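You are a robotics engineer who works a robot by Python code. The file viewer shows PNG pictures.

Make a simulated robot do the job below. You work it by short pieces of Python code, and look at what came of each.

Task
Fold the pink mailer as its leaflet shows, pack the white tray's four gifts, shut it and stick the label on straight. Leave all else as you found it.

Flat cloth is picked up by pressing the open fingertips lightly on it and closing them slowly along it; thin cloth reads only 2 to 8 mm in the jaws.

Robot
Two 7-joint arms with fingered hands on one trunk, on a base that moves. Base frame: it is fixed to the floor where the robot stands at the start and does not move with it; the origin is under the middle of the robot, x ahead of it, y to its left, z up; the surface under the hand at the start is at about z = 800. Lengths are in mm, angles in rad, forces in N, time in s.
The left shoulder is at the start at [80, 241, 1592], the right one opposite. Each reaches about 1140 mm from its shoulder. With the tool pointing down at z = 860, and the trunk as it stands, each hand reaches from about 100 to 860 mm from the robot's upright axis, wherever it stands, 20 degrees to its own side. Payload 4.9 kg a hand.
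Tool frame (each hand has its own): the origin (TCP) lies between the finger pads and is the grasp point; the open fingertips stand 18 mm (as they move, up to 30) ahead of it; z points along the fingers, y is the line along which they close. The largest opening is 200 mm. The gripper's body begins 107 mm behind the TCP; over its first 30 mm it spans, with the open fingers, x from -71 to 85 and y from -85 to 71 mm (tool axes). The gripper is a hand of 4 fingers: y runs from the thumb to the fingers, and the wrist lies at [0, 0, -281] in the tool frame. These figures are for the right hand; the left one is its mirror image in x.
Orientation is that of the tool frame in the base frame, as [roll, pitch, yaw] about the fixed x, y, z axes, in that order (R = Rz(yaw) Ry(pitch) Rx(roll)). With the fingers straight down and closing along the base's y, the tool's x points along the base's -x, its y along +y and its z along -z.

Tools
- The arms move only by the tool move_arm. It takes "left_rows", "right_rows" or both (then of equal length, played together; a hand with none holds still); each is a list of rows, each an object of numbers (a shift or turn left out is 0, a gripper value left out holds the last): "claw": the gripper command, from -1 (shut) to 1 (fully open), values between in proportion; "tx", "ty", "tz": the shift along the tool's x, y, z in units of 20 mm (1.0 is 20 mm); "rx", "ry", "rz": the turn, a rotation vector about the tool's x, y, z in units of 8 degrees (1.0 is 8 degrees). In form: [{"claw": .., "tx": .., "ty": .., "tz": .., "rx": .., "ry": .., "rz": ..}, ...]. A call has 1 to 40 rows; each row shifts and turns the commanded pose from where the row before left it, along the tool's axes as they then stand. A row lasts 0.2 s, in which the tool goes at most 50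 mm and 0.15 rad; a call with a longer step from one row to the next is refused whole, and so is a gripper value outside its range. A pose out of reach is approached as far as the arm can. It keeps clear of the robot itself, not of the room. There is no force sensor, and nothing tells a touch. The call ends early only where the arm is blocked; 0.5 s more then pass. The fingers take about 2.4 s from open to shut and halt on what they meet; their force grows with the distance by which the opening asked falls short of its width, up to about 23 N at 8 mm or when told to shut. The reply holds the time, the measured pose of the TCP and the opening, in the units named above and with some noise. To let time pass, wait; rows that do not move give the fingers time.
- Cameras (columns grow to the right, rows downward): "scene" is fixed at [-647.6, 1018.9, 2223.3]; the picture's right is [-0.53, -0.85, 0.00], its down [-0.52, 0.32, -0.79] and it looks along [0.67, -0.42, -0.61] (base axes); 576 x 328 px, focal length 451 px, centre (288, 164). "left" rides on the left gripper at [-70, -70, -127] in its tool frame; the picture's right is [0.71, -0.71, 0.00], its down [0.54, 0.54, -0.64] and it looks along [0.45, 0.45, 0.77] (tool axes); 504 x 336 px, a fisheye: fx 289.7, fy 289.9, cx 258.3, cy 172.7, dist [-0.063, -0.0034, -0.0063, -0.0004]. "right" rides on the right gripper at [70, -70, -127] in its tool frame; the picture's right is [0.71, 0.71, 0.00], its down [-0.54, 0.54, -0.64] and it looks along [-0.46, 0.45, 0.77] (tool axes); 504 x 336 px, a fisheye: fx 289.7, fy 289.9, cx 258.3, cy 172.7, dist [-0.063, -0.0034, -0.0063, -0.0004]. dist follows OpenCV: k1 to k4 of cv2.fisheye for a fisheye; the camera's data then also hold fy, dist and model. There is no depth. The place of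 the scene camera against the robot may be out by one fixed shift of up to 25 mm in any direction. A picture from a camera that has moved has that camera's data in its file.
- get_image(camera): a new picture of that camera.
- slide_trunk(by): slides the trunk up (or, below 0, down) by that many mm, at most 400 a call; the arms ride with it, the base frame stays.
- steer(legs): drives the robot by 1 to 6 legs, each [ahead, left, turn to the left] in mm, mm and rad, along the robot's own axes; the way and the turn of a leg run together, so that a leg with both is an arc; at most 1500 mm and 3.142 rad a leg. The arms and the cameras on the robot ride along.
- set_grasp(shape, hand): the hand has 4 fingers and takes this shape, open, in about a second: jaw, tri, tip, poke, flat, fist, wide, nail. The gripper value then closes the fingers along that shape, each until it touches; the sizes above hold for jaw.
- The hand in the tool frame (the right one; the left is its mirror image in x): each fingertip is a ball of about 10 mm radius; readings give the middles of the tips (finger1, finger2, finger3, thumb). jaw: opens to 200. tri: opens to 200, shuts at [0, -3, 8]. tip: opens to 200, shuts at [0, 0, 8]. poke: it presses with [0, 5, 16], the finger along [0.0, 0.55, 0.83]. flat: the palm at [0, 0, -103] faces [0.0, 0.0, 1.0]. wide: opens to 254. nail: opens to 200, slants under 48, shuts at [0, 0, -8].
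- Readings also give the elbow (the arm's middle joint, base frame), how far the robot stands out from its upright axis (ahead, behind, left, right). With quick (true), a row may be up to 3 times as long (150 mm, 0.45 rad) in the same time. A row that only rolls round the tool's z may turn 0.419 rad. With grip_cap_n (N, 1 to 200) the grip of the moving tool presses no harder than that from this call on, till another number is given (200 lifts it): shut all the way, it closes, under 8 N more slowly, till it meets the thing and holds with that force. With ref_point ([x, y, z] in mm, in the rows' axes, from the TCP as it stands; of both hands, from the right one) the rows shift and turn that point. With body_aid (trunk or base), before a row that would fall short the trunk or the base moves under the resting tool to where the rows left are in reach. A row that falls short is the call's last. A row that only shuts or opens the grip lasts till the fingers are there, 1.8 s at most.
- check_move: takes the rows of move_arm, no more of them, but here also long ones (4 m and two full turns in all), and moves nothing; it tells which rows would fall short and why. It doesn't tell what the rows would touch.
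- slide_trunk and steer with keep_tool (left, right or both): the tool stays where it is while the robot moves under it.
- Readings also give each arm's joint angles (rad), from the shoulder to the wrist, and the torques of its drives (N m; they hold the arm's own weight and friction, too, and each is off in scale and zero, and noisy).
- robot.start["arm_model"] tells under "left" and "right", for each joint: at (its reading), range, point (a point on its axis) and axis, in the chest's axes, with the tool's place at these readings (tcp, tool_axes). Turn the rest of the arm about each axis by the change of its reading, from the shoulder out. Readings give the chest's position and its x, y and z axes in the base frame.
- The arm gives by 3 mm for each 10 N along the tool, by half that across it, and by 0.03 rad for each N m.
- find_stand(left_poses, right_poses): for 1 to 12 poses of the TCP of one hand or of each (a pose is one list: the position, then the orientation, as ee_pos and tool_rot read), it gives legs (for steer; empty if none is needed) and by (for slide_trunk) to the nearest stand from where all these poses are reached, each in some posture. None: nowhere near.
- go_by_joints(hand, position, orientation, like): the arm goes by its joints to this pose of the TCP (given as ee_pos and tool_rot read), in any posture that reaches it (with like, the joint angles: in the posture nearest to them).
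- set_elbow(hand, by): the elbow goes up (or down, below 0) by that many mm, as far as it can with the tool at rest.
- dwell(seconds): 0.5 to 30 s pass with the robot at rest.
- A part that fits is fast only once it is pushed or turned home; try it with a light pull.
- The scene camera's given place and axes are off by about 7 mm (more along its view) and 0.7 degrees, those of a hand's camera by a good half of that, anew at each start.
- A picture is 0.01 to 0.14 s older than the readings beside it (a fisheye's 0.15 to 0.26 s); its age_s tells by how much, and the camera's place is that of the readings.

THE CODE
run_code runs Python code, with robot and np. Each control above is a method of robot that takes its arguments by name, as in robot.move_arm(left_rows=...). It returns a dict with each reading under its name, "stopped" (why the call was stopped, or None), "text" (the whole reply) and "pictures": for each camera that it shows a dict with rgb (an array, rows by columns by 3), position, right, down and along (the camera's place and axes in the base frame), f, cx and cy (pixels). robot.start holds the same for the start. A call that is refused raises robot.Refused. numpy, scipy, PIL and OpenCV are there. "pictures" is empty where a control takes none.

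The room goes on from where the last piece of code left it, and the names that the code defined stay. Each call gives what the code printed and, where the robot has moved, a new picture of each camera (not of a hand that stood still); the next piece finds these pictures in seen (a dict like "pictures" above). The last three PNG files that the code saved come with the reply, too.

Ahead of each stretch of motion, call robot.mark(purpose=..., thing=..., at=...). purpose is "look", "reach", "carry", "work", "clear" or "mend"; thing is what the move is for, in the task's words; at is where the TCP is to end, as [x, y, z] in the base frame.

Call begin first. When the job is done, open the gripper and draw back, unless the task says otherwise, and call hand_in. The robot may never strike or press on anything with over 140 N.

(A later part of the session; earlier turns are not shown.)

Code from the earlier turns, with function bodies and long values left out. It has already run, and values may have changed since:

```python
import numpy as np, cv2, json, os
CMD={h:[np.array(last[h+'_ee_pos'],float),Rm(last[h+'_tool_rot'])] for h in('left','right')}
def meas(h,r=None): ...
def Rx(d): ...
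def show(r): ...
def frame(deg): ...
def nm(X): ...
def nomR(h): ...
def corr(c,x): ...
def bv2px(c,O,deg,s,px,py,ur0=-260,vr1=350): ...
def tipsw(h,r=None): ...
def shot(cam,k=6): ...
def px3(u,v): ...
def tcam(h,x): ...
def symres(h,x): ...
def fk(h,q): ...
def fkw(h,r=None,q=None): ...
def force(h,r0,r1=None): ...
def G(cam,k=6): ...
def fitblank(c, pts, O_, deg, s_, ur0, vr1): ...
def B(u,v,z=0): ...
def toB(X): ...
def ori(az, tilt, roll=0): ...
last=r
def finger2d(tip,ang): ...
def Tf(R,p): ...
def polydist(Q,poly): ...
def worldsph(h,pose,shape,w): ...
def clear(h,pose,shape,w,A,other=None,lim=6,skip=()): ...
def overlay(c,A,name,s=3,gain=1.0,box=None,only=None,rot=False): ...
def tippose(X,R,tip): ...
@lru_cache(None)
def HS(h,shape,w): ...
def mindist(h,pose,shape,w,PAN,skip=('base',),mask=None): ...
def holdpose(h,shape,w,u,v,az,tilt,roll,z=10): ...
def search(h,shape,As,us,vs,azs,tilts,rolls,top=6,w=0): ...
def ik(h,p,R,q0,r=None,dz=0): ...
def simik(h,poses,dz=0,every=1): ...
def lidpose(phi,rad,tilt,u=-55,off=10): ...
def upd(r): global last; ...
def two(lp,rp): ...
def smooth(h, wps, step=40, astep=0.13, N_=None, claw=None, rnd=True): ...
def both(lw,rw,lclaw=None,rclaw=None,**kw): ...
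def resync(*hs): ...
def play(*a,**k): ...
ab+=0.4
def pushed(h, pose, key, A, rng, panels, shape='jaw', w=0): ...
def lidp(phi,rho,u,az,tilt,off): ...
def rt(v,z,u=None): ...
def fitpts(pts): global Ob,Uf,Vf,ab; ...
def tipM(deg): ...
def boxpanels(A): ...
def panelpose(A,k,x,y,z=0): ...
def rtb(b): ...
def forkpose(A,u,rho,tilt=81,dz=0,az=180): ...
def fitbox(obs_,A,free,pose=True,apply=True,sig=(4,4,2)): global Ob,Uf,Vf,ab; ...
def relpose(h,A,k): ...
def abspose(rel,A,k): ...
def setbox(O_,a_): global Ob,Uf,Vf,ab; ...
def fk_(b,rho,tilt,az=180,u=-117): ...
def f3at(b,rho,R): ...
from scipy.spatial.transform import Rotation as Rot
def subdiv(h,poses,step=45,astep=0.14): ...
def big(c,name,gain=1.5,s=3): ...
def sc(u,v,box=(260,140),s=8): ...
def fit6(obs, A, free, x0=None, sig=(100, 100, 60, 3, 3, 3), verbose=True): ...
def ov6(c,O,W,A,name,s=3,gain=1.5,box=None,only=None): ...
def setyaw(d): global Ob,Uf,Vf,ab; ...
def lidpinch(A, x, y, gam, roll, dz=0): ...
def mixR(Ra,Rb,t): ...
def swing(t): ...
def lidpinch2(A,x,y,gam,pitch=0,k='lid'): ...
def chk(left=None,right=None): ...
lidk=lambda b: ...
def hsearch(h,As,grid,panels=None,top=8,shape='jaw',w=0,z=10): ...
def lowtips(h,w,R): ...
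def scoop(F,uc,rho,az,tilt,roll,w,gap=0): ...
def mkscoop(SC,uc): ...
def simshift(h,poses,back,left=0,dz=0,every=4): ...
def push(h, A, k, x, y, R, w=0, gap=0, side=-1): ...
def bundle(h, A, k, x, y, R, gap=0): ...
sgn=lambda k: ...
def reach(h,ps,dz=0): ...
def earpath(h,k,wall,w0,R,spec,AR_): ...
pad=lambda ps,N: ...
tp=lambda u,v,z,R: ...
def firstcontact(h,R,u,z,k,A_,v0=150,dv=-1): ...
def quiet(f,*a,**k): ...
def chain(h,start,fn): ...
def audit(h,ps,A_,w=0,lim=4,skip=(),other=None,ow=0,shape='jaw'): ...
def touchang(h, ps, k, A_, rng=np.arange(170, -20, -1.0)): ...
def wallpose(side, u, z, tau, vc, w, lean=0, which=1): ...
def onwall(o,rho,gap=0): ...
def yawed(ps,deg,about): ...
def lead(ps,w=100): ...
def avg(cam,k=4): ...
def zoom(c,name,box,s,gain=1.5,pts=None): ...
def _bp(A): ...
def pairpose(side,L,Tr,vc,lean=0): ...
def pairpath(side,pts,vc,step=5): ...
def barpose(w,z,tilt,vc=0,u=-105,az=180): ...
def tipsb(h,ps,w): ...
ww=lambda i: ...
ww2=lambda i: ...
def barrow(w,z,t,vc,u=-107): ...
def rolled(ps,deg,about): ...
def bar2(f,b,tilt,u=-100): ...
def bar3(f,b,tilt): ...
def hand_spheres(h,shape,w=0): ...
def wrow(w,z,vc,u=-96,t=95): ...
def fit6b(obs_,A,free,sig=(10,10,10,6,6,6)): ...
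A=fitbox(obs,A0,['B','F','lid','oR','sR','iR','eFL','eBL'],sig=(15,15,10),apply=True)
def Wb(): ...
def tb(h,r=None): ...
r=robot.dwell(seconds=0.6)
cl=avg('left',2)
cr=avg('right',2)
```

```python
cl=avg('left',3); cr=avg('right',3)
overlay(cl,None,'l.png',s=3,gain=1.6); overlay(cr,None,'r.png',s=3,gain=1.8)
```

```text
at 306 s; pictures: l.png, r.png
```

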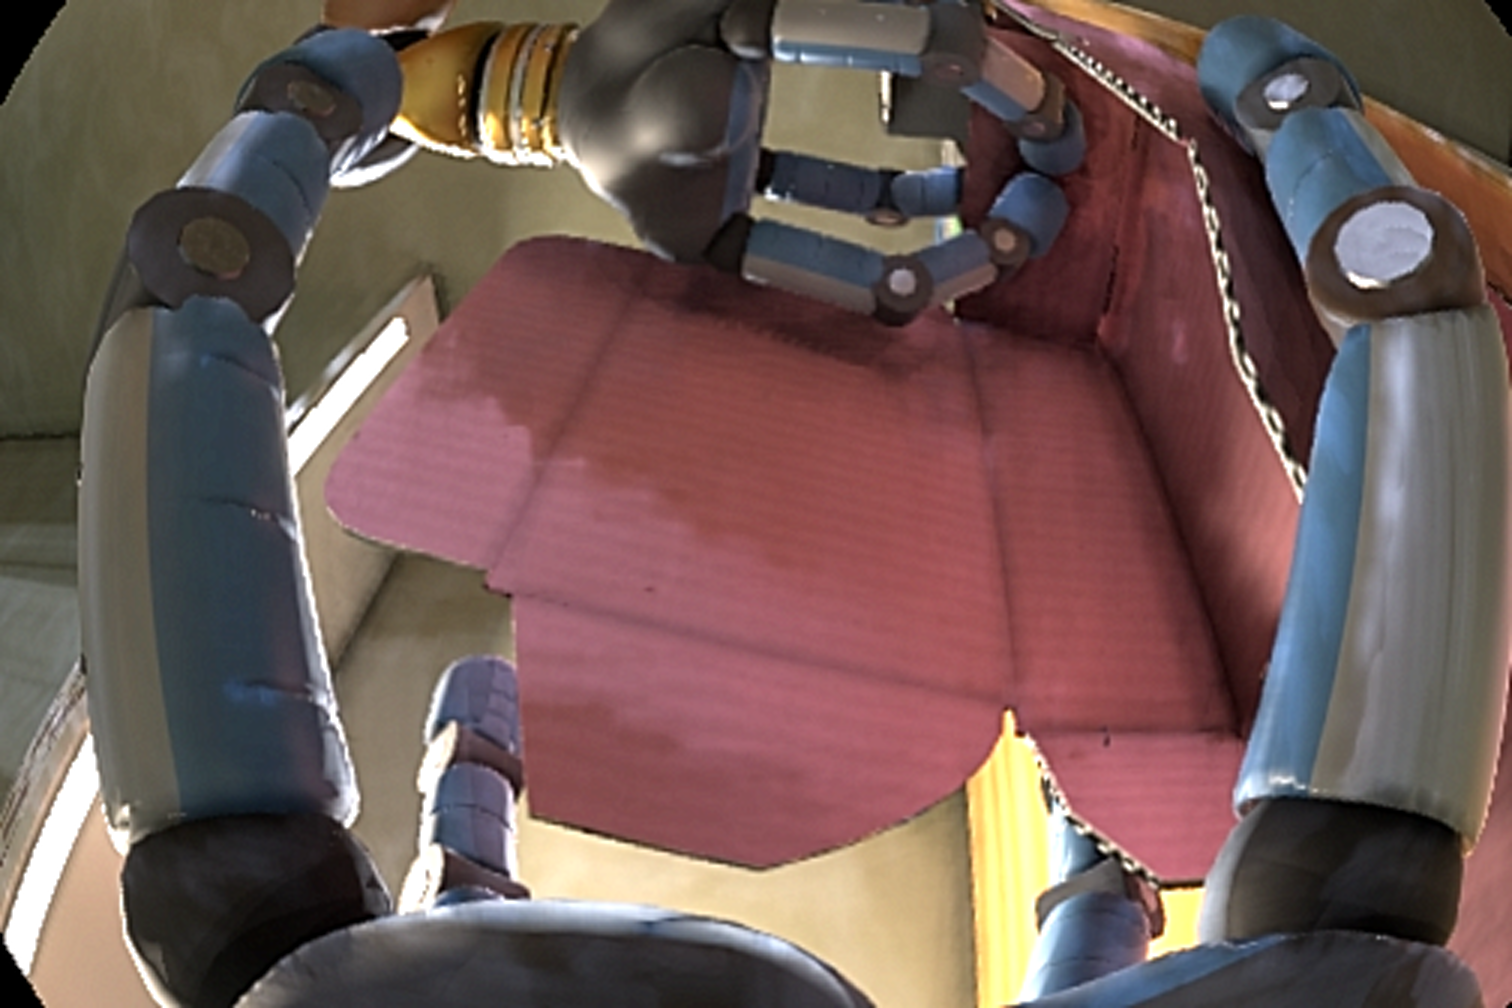

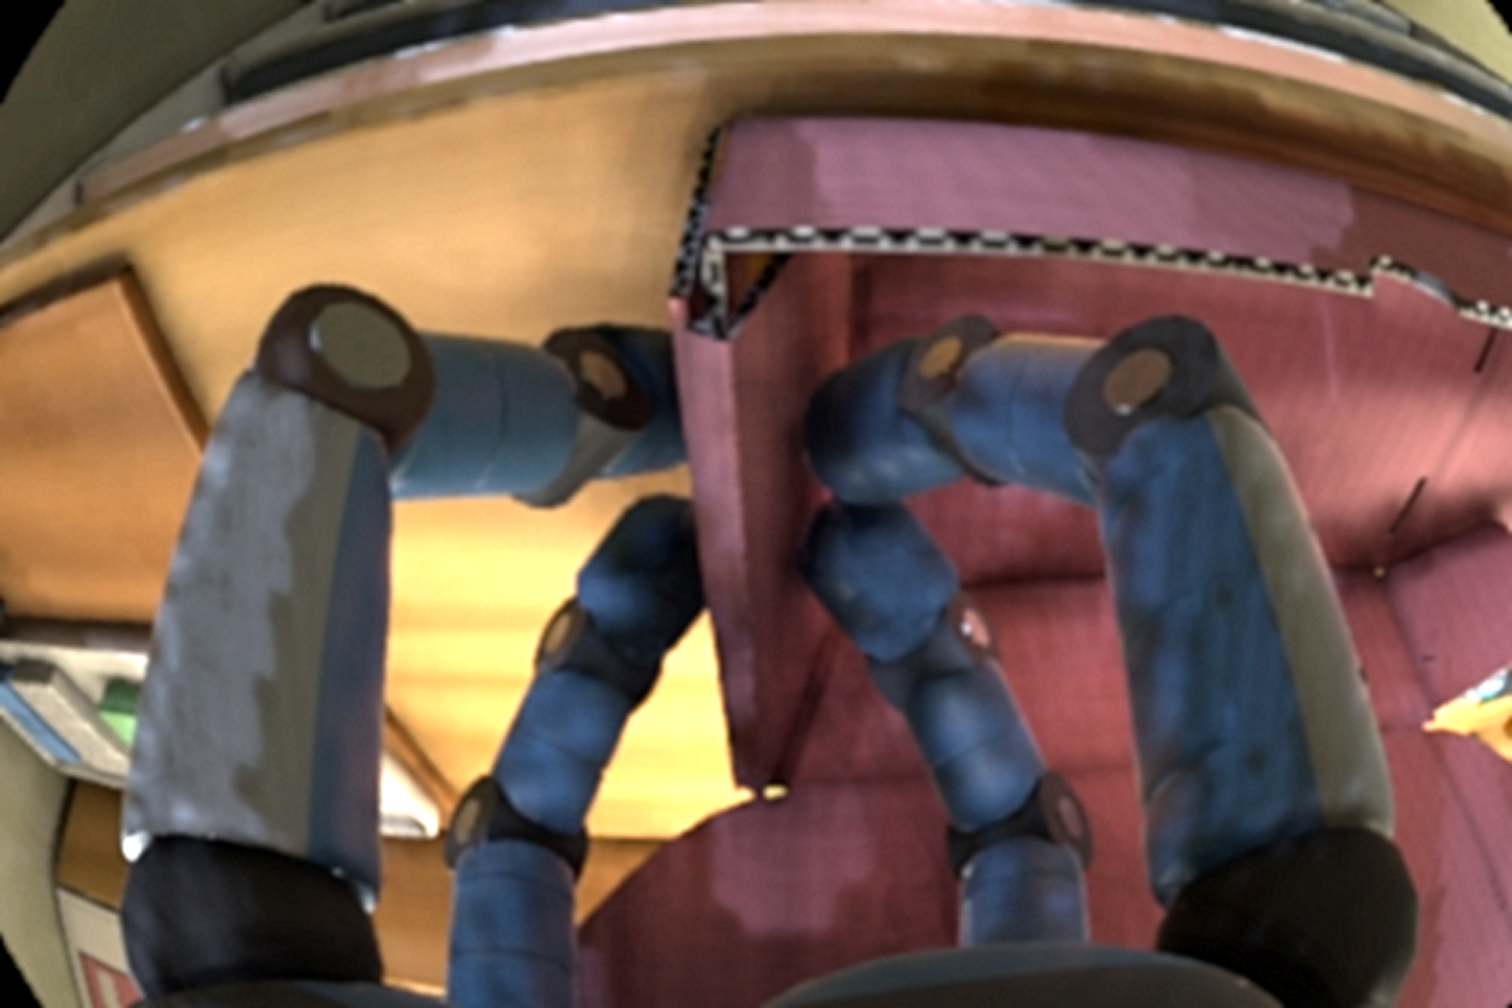

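```python
for k,(M,poly) in boxpanels(A).items(): print(k,np.round(poly,1).tolist(),'->',(M[:3,3]+poly@M[:3,:2].T).round(0).tolist())
```

```text
base [[-109.5, -67.5], [109.5, -67.5], [109.5, 67.5], [-109.5, 67.5]] -> [[-110.0, -68.0, 0.0], [110.0, -68.0, 0.0], [110.0, 68.0, 0.0], [-110.0, 68.0, 0.0]]
F [[-106.0, 0.0], [106.0, 0.0], [106.0, 63.5], [-106.0, 63.5]] -> [[106.0, -68.0, 0.0], [-106.0, -67.0, 0.0], [-106.0, -76.0, 63.0], [106.0, -76.0, 63.0]]
eFL [[-1.5, 0.0], [-7.6, 64.0], [-44.0, 63.0], [-57.0, 35.0], [-60.0, 0.0]] -> [[-106.0, -68.0, 1.0], [-161.0, -36.0, 12.0], [-160.0, -42.0, 48.0], [-136.0, -57.0, 59.0], [-106.0, -75.0, 59.0]]
eFR [[1.5, 0.0], [7.6, 64.0], [44.0, 63.0], [57.0, 35.0], [60.0, 0.0]] -> [[106.0, -68.0, 1.0], [108.0, -5.0, 16.0], [108.0, -11.0, 52.0], [107.0, -40.0, 61.0], [106.0, -75.0, 59.0]]
B [[-106.0, 0.0], [106.0, 0.0], [106.0, 63.5], [-106.0, 63.5]] -> [[-106.0, 68.0, 0.0], [106.0, 68.0, 0.0], [106.0, 75.0, 63.0], [-106.0, 75.0, 63.0]]
eBR [[-1.5, 0.0], [-7.6, 64.0], [-44.0, 63.0], [-57.0, 35.0], [-60.0, 0.0]] -> [[106.0, 68.0, 1.0], [108.0, 5.0, 15.0], [108.0, 10.0, 51.0], [107.0, 39.0, 61.0], [106.0, 75.0, 60.0]]
eBL [[1.5, 0.0], [7.6, 64.0], [44.0, 63.0], [57.0, 35.0], [60.0, 0.0]] -> [[-106.0, 68.0, 1.0], [-162.0, 38.0, 11.0], [-161.0, 43.0, 47.0], [-137.0, 57.0, 59.0], [-106.0, 75.0, 60.0]]
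lid [[-98.5, 0.0], [98.5, 0.0], [98.5, 130.0], [-98.5, 130.0]] -> [[-99.0, 75.0, 63.0], [99.0, 75.0, 63.0], [99.0, 62.0, 192.0], [-99.0, 62.0, 192.0]]
tuck [[-93.0, 0.0], [93.0, 0.0], [93.0, 40.0], [87.0, 52.0], [76.0, 57.0], [-76.0, 57.0], [-87.0, 52.0], [-93.0, 40.0]] -> [[-93.0, 62.0, 192.0], [93.0, 62.0, 192.0], [93.0, 59.0, 232.0], [87.0, 57.0, 244.0], [76.0, 57.0, 249.0], [-76.0, 57.0, 249.0], [-87.0, 57.0, 244.0], [-93.0, 59.0, 232.0]]
dR [[-1.0, 0.0], [-6.0, 15.0], [-20.0, 30.0], [-42.0, 45.0], [-65.0, 53.0], [-105.0, 53.0], [-124.0, 0.0]] -> [[99.0, 75.0, 64.0], [114.0, 74.0, 69.0], [129.0, 73.0, 83.0], [144.0, 71.0, 105.0], [152.0, 69.0, 128.0], [152.0, 65.0, 168.0], [98.0, 63.0, 186.0]]
dL [[1.0, 0.0], [6.0, 15.0], [20.0, 30.0], [42.0, 45.0], [65.0, 53.0], [105.0, 53.0], [124.0, 0.0]] -> [[-99.0, 75.0, 64.0], [-114.0, 74.0, 69.0], [-129.0, 73.0, 83.0], [-144.0, 71.0, 105.0], [-152.0, 69.0, 128.0], [-152.0, 65.0, 168.0], [-98.0, 63.0, 186.0]]
oR [[-68.0, 0.0], [68.0, 0.0], [68.0, 62.5], [-68.0, 62.5]] -> [[109.0, 68.0, 0.0], [110.0, -68.0, 0.0], [110.0, -68.0, 62.0], [110.0, 68.0, 62.0]]
sR [[-64.0, 0.0], [64.0, 0.0], [64.0, 8.5], [-64.0, 8.5]] -> [[110.0, 64.0, 62.0], [110.0, -64.0, 62.0], [102.0, -64.0, 65.0], [102.0, 64.0, 65.0]]
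iR [[-64.0, 0.0], [64.0, 0.0], [64.0, 61.0], [-64.0, 61.0]] -> [[102.0, 64.0, 65.0], [102.0, -64.0, 65.0], [82.0, -64.0, 8.0], [82.0, 64.0, 8.0]]
oL [[-68.0, 0.0], [68.0, 0.0], [68.0, 62.5], [-68.0, 62.5]] -> [[-110.0, -68.0, 0.0], [-109.0, 68.0, 0.0], [-172.0, 68.0, 0.0], [-172.0, -68.0, 0.0]]
sL [[-64.0, 0.0], [64.0, 0.0], [64.0, 8.5], [-64.0, 8.5]] -> [[-172.0, -64.0, 0.0], [-172.0, 64.0, 0.0], [-180.0, 64.0, 0.0], [-180.0, -64.0, 0.0]]
iL [[-64.0, 0.0], [64.0, 0.0], [64.0, 61.0], [-64.0, 61.0]] -> [[-180.0, -64.0, 0.0], [-180.0, 64.0, 0.0], [-242.0, 64.0, 0.0], [-242.0, -64.0, 0.0]]
at 306 s; pictures: none, as the robot has not moved
```

```python
obs=[(cr,('F',-106,0),(726,126)),(cr,('F',-106,63.5),(724,250)),(cr,('lid',-98.5,0),(1424,727)),(cr,('B',-106,0),(1379,572)),
     (cr,('sR',64,8.5),(727,338)),(cr,('sR',-64,8.5),(768,790)),(cr,('base',-102.4,49),(1392,533)),(cr,('base',-102.4,21.5),(1423,480)),(cr,('base',-102.4,-21.5),(1479,372)),
     (cl,('lid',-98.5,0),(1008,708)),(cl,('lid',-98.5,130),(487,588)),(cl,('B',106,0),(1098,345)),(cl,('B',-106,0),(1240,738)),(cl,('F',106,63.5),(1190,146)),(cl,('F',-106,63.5),(995,8))]
O6,W6,A6=fit6b(obs,A,['F','B','lid','oR'])
ov6(cr,O6,W6,A6,'r.png'); ov6(cl,O6,W6,A6,'l.png')
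```

```text
d [ 1.3  2.5  0.3  1.   1.6 -0.5] {'F': 84.0, 'B': 91.0, 'lid': 11.4, 'oR': 88.1} rms 1.29 [1.8, 0.6, -2.4, 0.4, 0.3, -1.4, -1.3, -0.7, 0.1, -0.9, -0.1, 0.5, -0.6, 0.4, -0.1, -1.9, -2.0, -1.4, -0.5, 2.0, -2.0, 0.0, 0.7, -0.9, -1.7, 2.6, -2.3, 0.1, 0.2, -0.9]
at 306 s; pictures: r.png, l.png
```

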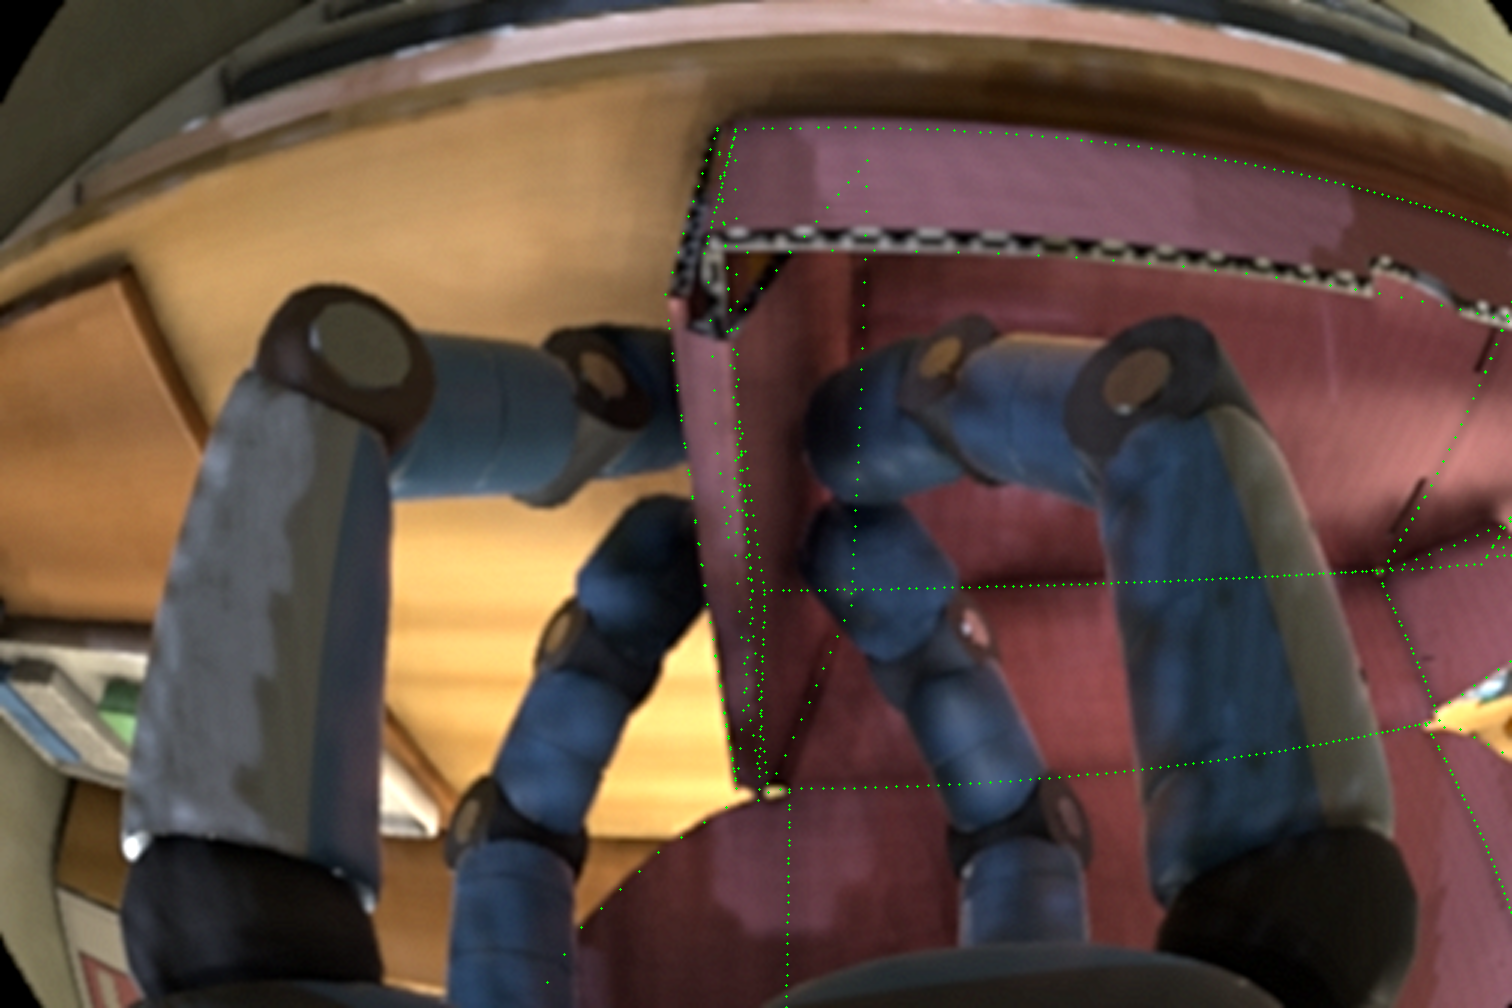

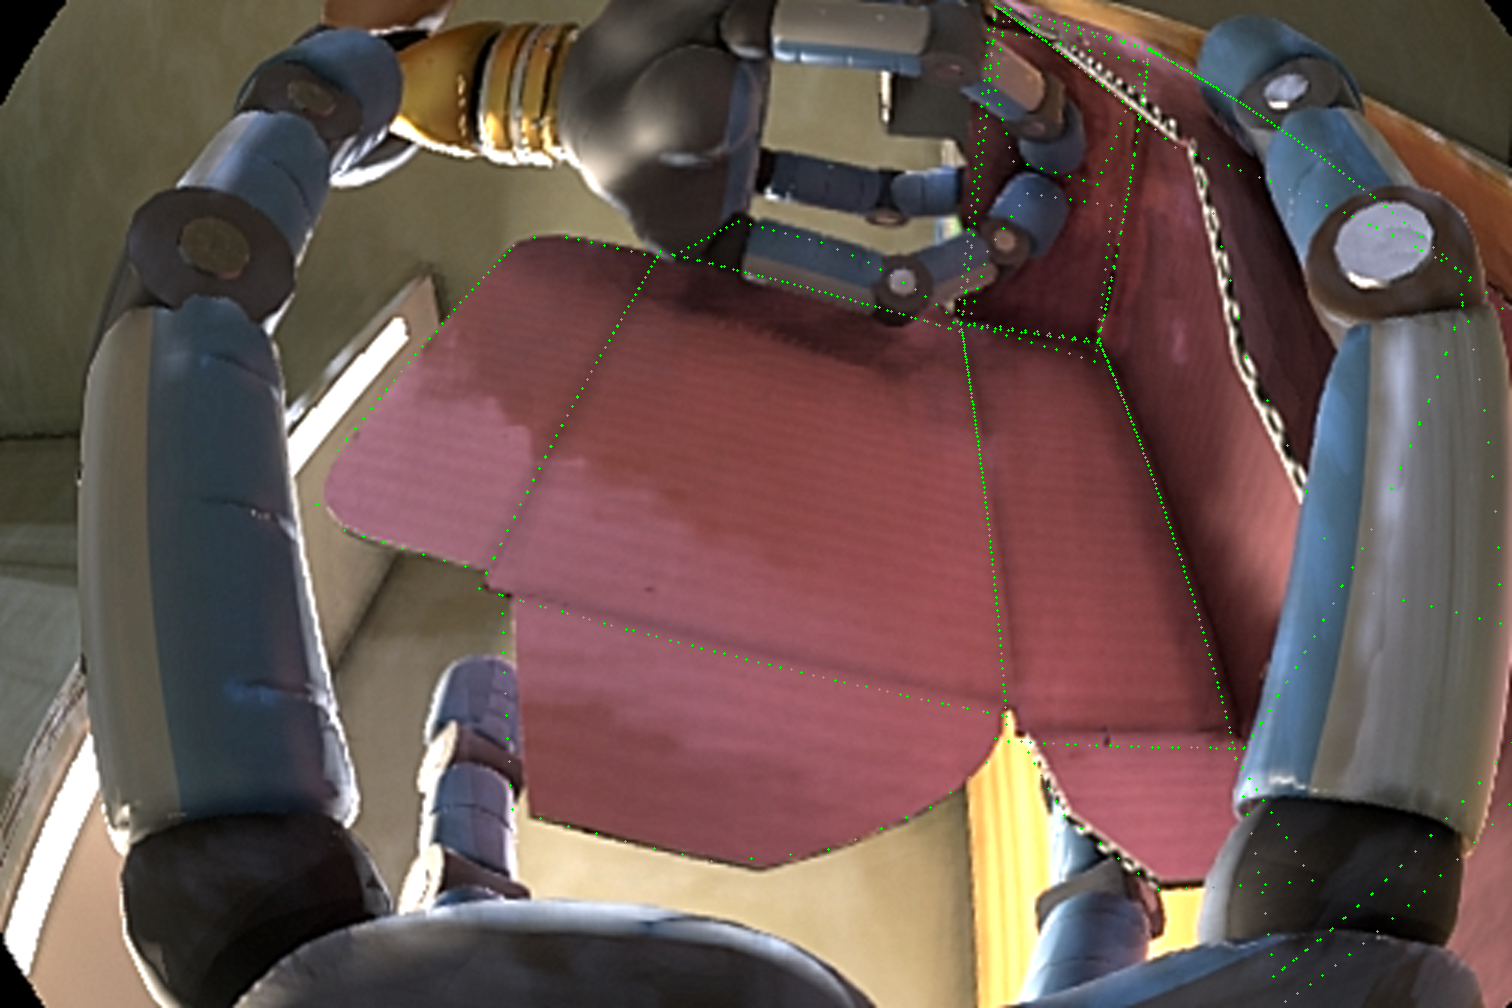

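```python
Ob=np.array([O6[0],O6[1],803.]); ab=ab-0.5; Uf,Vf=frame(ab); A=A6
print(nm(Ob),ab)
cur=CMD['right']
print(toB(cur[0]).round(1), tipsb('right',cur,78).tolist())
print(clear('right',cur,'jaw',78,A,lim=6))
for vc in (-10,-5,0):
  for (L_,T_) in [((76,30),(143,30)),((82,20),(136,24)),((90,19),(126,22)),((91,19),(121,22))]:
    ps=pairpose(1,L_,T_,vc,7); w=(ps[2]+1)*100
    print(vc,L_,T_,round(w),toB(ps[0]).round(1),np.degrees(Rot.from_matrix(ps[1]@cur[1].T).as_rotvec()).round(1),[c for c in clear('right',ps[:2],'jaw',int(w),{**A,'iR':105},lim=5) if 'tip' not in c[1]][:4])
```

```text
[628.6 -54.7 803. ] 14.64055758951686
[102.9 -14.   39.9] [[67.0, -46.1, 27.8], [69.6, 22.6, 36.2], [138.8, 20.1, 36.2], [136.3, -48.7, 27.8]]
[('F', 'f1m', -4), ('tuck', 'palm', 0), ('lid', 'palm', 1), ('dR', 'palm', 3), ('F', 'f1d', 4)]
-10 (76, 30) (143, 30) 75 [109.5 -11.   37.9] [-0.  -0.   2.1] [('F', 'f1m', -3), ('tuck', 'palm', -2), ('lid', 'palm', -1), ('dR', 'palm', 0)]
-10 (82, 20) (136, 24) 57 [108.4 -11.2  29.9] [-4.1 -1.   1.6] [('F', 'f1p', -5), ('F', 'f1m', -2), ('lid', 'palm', 0), ('tuck', 'palm', 0)]
-10 (90, 19) (126, 22) 31 [107.3 -11.2  28.4] [-4.6 -1.1  1.5] [('iR', 'f1d', -2), ('iR', 'f2d', -1), ('lid', 'palm', 0), ('tuck', 'palm', 0)]
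-10 (91, 19) (121, 22) 23 [105.2 -11.2  28.4] [-5.5 -1.3  1.4] [('iR', 'f1d', -3), ('iR', 'f2d', -2), ('oR', 'f3d', -1), ('lid', 'palm', 0)]
-5 (76, 30) (143, 30) 75 [109.5  -6.   37.9] [-0.  -0.   2.1] [('tuck', 'palm', -7), ('lid', 'palm', -6), ('dR', 'palm', -5), ('F', 'f1m', 2)]
-5 (82, 20) (136, 24) 57 [108.4  -6.2  29.9] [-4.1 -1.   1.6] [('lid', 'palm', -5), ('tuck', 'palm', -5), ('dR', 'palm', -4), ('F', 'f1p', 0)]
-5 (90, 19) (126, 22) 31 [107.3  -6.2  28.4] [-4.6 -1.1  1.5] [('lid', 'palm', -5), ('tuck', 'palm', -4), ('dR', 'palm', -4), ('iR', 'f1d', -2)]
-5 (91, 19) (121, 22) 23 [105.2  -6.2  28.4] [-5.5 -1.3  1.4] [('lid', 'palm', -5), ('dR', 'palm', -5), ('tuck', 'palm', -4), ('iR', 'f1d', -3)]
0 (76, 30) (143, 30) 75 [109.5  -1.   37.9] [-0.  -0.   2.1] [('lid', 'palm', -11), ('tuck', 'palm', -11), ('dR', 'palm', -10), ('lid', 'f2p', -2)]
0 (82, 20) (136, 24) 57 [108.4  -1.2  29.9] [-4.1 -1.   1.6] [('lid', 'palm', -10), ('tuck', 'palm', -9), ('dR', 'palm', -9), ('F', 'f1p', 4)]
0 (90, 19) (126, 22) 31 [107.3  -1.2  28.4] [-4.6 -1.1  1.5] [('lid', 'palm', -10), ('tuck', 'palm', -9), ('dR', 'palm', -9), ('iR', 'f1d', -2)]
0 (91, 19) (121, 22) 23 [105.2  -1.2  28.4] [-5.5 -1.3  1.4] [('lid', 'palm', -10), ('dR', 'palm', -10), ('tuck', 'palm', -8), ('iR', 'f1d', -3)]
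at 306 s; pictures: none, as the robot has not moved
```

```python
ps1=pairpose(1,(74,30),(142,30),-6,7); print((ps1[2]+1)*100,toB(ps1[0]))
robot.mark(purpose='work',thing='right side wall of the pink mailer',at=[float(x) for x in ps1[0]])
cur=CMD['right']
rows=[(cur[0]+(ps1[0]-cur[0])*f,mixR(cur[1],ps1[1],f),ps1[2]) for f in (0.1,0.5,1.0)]
r=play(right=rows)
print(r['left_fingertips'],r['right_fingertips']); print(tb('left'),tb('right'))
cl=avg('left',2); cr=avg('right',2)
overlay(cl,A,'l.png',s=3,gain=1.5); overlay(cr,A,'r.png',s=3,gain=1.7)
```

```text
76.16652224137046 [108.          -6.97495475  37.94036921]
  >> right joints allow a turn about the tool's z of: [5.061, -2.443]
left [595.1 202.1 926.3] err [ 1.9 -1.8 -2.4] [-0.2 -0.2  0.1] w 201.6 wide q [ 1.28  0.54 -1.66  1.3   2.29 -1.38 -1.1 ]
right [643.4   4.5 838.8] err [ 1.5  0.9 -2.1] [-0.   0.4  0. ] w 77.2 jaw q [-1.07  0.13  0.83  1.89 -0.12 -1.86 -0.59]
t 307.3 stopped None
[[-108.4, 0.0, 8.7], [-0.2, 110.2, 8.0], [112.9, 0.9, 5.9], [-0.1, -110.1, 6.4]] [[46.5, 1.6, 6.7], [1.1, 43.8, 6.5], [-42.9, -0.8, 5.4], [-0.5, -43.0, 6.8]]
[[-93.5 -78.8 200.3]
 [-95.9  75.6 201.9]
 [-83.6  78.7  45.2]
 [-81.6 -79.6  46.3]] [[ 73.5 -36.   25.5]
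 [ 75.7  25.5  32.9]
 [138.4  25.   33.8]
 [138.3 -34.3  25.6]]
at 308 s; pictures: scene, right, l.png, r.png
```

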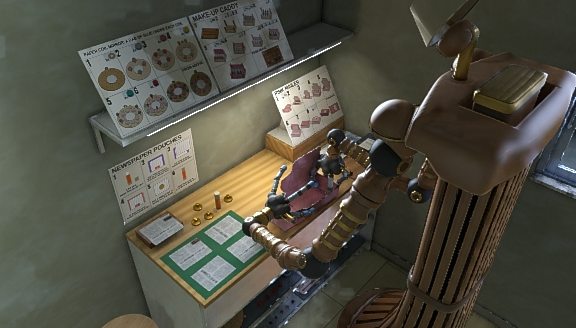

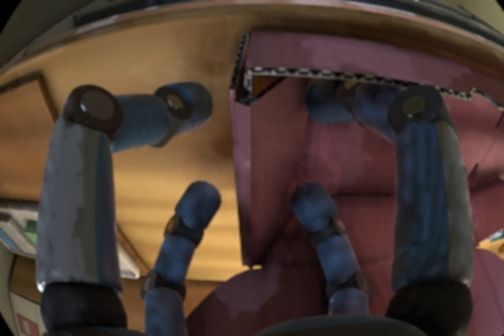

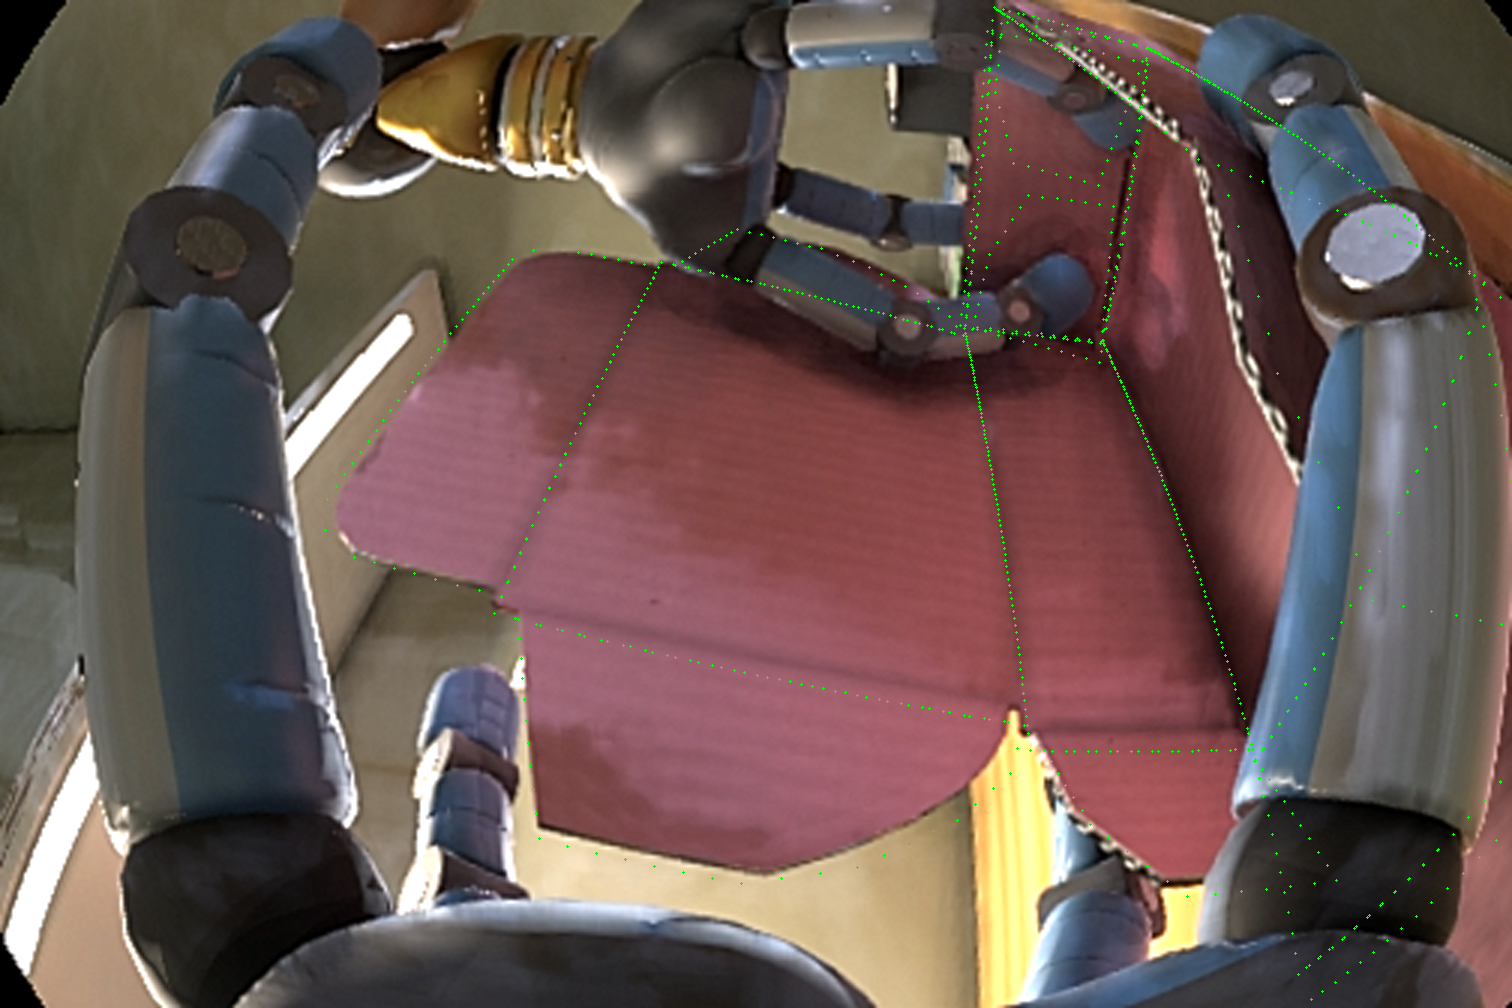

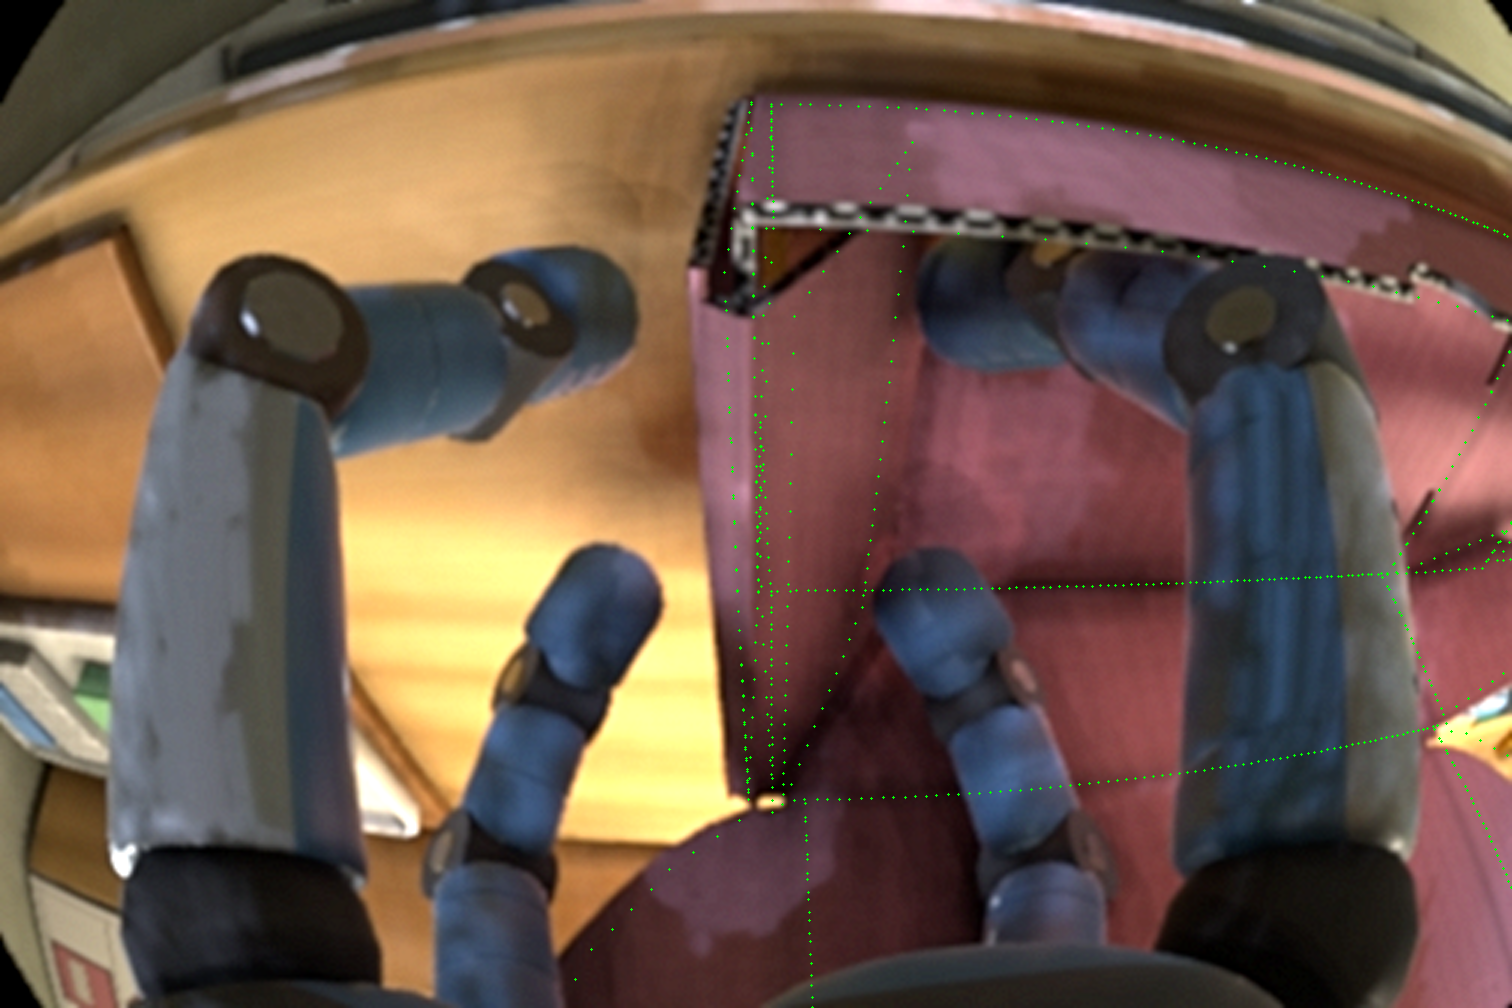

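```python
obs=[(cr,('F',-106,0),(755,100)),(cr,('F',-106,63.5),(755,224)),(cr,('lid',-98.5,0),(1428,742)),
     (cr,('sR',64,8.5),(752,314)),(cr,('sR',-64,8.5),(758,800)),(cr,('oR',68,62.5),(700,268)),(cr,('base',-102.4,21.5),(1431,493)),(cr,('base',-102.4,-21.5),(1490,383)),
     (cl,('lid',-98.5,0),(1013,708)),(cl,('lid',-98.5,130),(494,603)),(cl,('B',106,0),(1102,345)),(cl,('B',-106,0),(1245,735)),(cl,('F',106,63.5),(1194,150)),(cl,('F',-106,63.5),(997,8))]
O6,W6,A6=fit6b(obs,A,['F','B','lid','oR','sR'])
A6['iR']=A6['iR']
ov6(cr,O6,W6,A6,'r.png',gain=1.8)
zoom(cr,'z.png',(215,20,330,140),8,2.0)
```

```text
d [ 2.4  0.9  0.7  0.6  1.  -0.1] {'F': 83.9, 'B': 91.0, 'lid': 9.6, 'oR': 87.5, 'sR': 65.5} rms 1.12 [0.6, 0.7, -1.4, -0.5, -0.1, -1.5, 0.3, -0.5, 0.8, 0.9, -1.1, -0.5, -0.3, -1.9, -1.7, -0.5, 0.1, 1.6, -0.7, 0.0, 0.4, -1.3, -1.8, 2.4, -2.3, 0.4, 0.2, -0.5]
at 308 s; pictures: r.png, z.png
```

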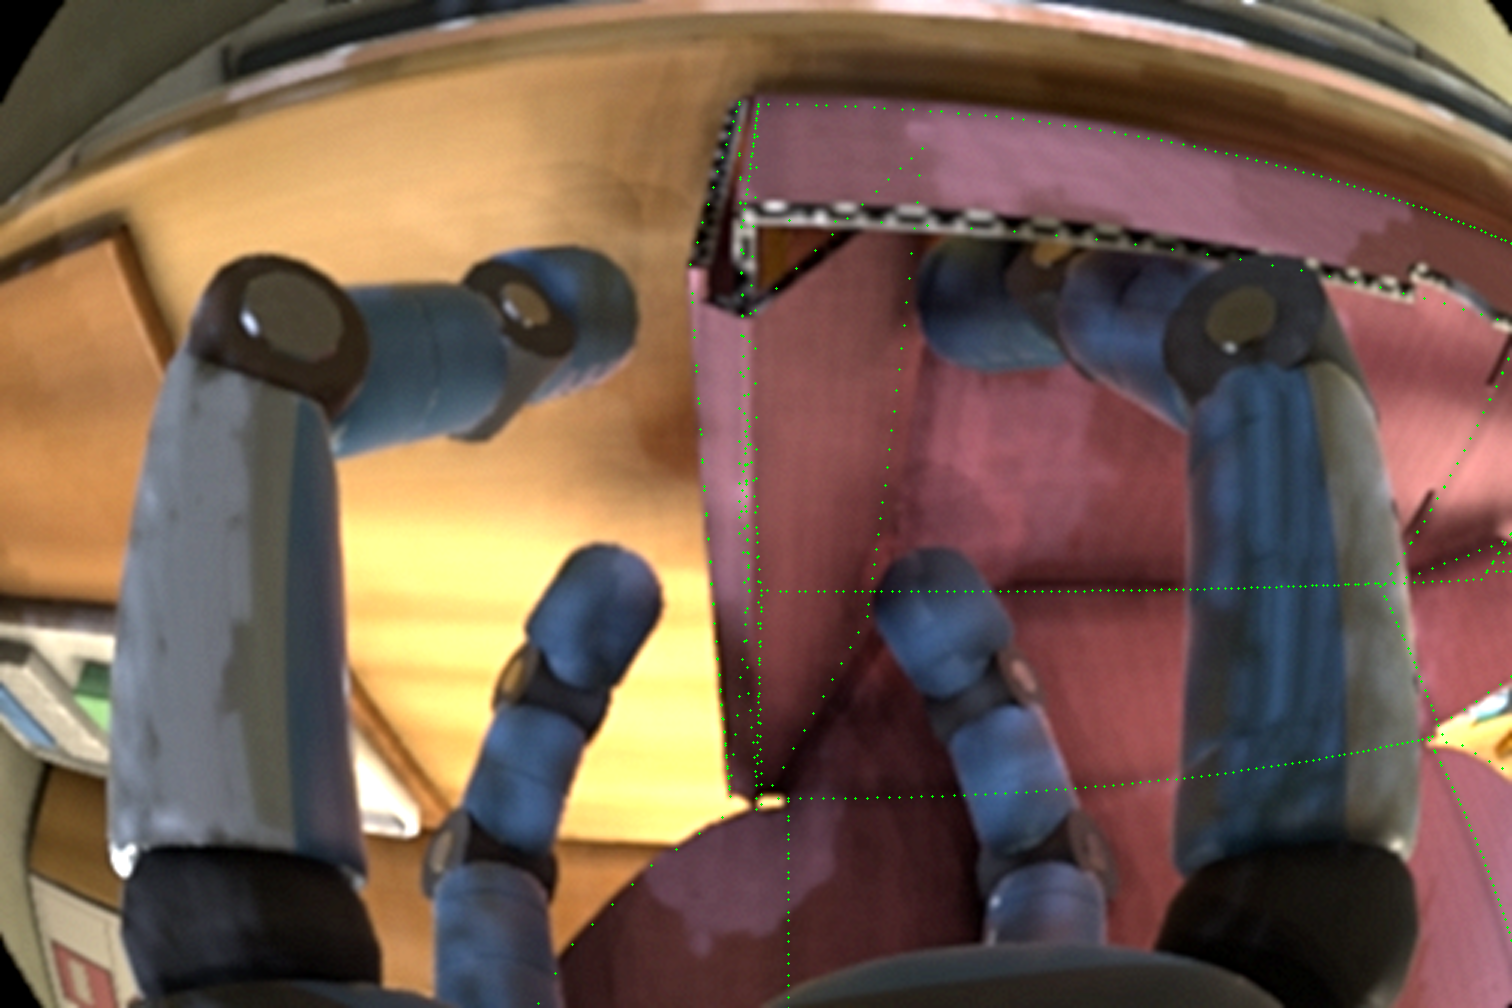

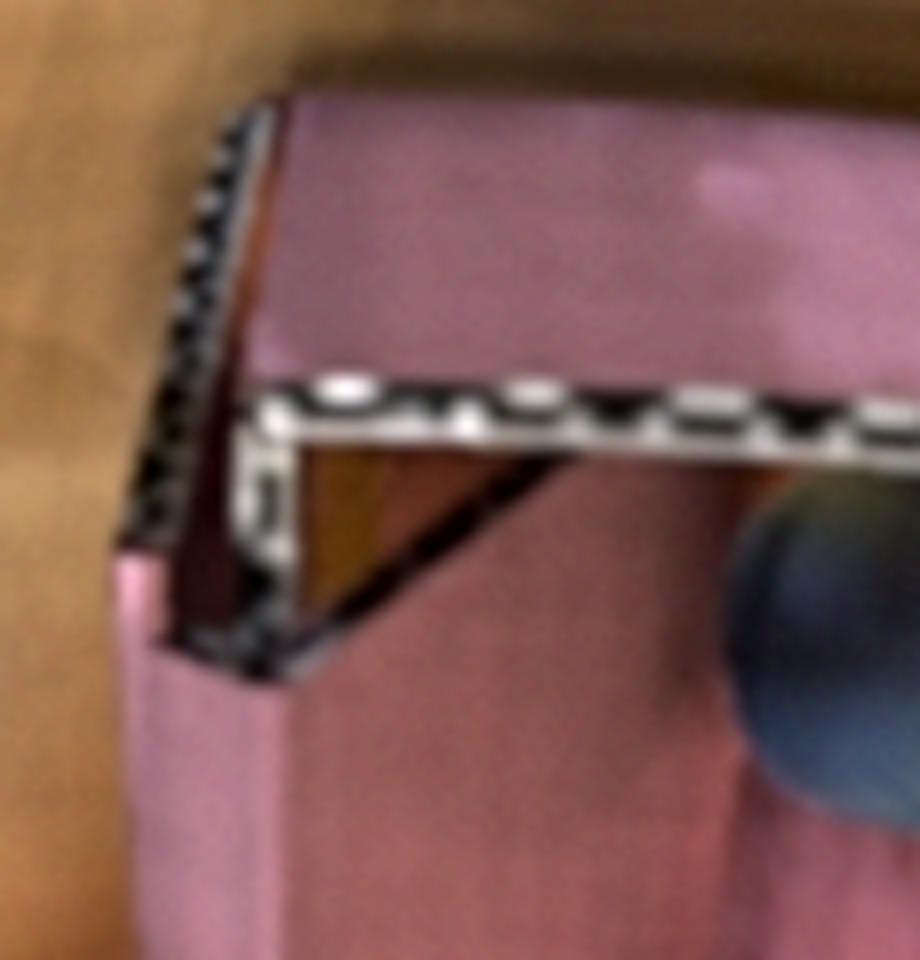

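```python
Ob=np.array([O6[0],O6[1],803.]); ab=ab-0.1; Uf,Vf=frame(ab); A=A6
cur=CMD['left']
tgt=cur[0]+np.array([0,0,-4.])+Vf*1.5
robot.mark(purpose='work',thing='front wall of the pink mailer',at=[float(x) for x in tgt])
r=play(left=[(cur[0]+(tgt-cur[0])*.5,cur[1],0.55),(tgt,cur[1],0.55),(tgt,cur[1],0.55)])
print(r['left_fingertips'],r['right_fingertips']); print(tb('left'),tb('right'))
cl=avg('left',2); cr=avg('right',2)
overlay(cl,A,'l.png',s=3,gain=1.5); overlay(cr,A,'r.png',s=3,gain=1.7)
```

```text
>> left joints allow a turn about the tool's z of: [1.92, -4.363]
left [595.2 203.2 923.1] err [ 0.5 -1.1 -1.6] [-0.2 -0.1 -0.5] w 193.0 wide q [ 1.26  0.55 -1.65  1.28  2.29 -1.39 -1.1 ]
right [643.8   6.2 840.1] err [ 1.9  2.6 -0.8] [ 0.2  0.7 -0.4] w 75.4 jaw q [-1.06  0.13  0.83  1.89 -0.12 -1.86 -0.59]
t 308.7 stopped None
[[-98.0, -0.2, 11.5], [-0.1, 100.7, 11.2], [108.5, 1.3, 8.0], [0.2, -109.5, 7.5]] [[49.0, 1.2, 9.1], [0.6, 46.7, 7.9], [-48.1, 0.0, 8.2], [0.7, -48.3, 8.4]]
[[-94.1 -72.2 190. ]
 [-94.8  68.4 192.1]
 [-84.7  75.   45.4]
 [-84.8 -80.   43.5]] [[ 67.8 -37.5  24.6]
 [ 70.2  28.3  33.1]
 [137.7  29.4  32.5]
 [136.9 -38.8  24.7]]
at 309 s; pictures: scene, left, l.png, r.png
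```

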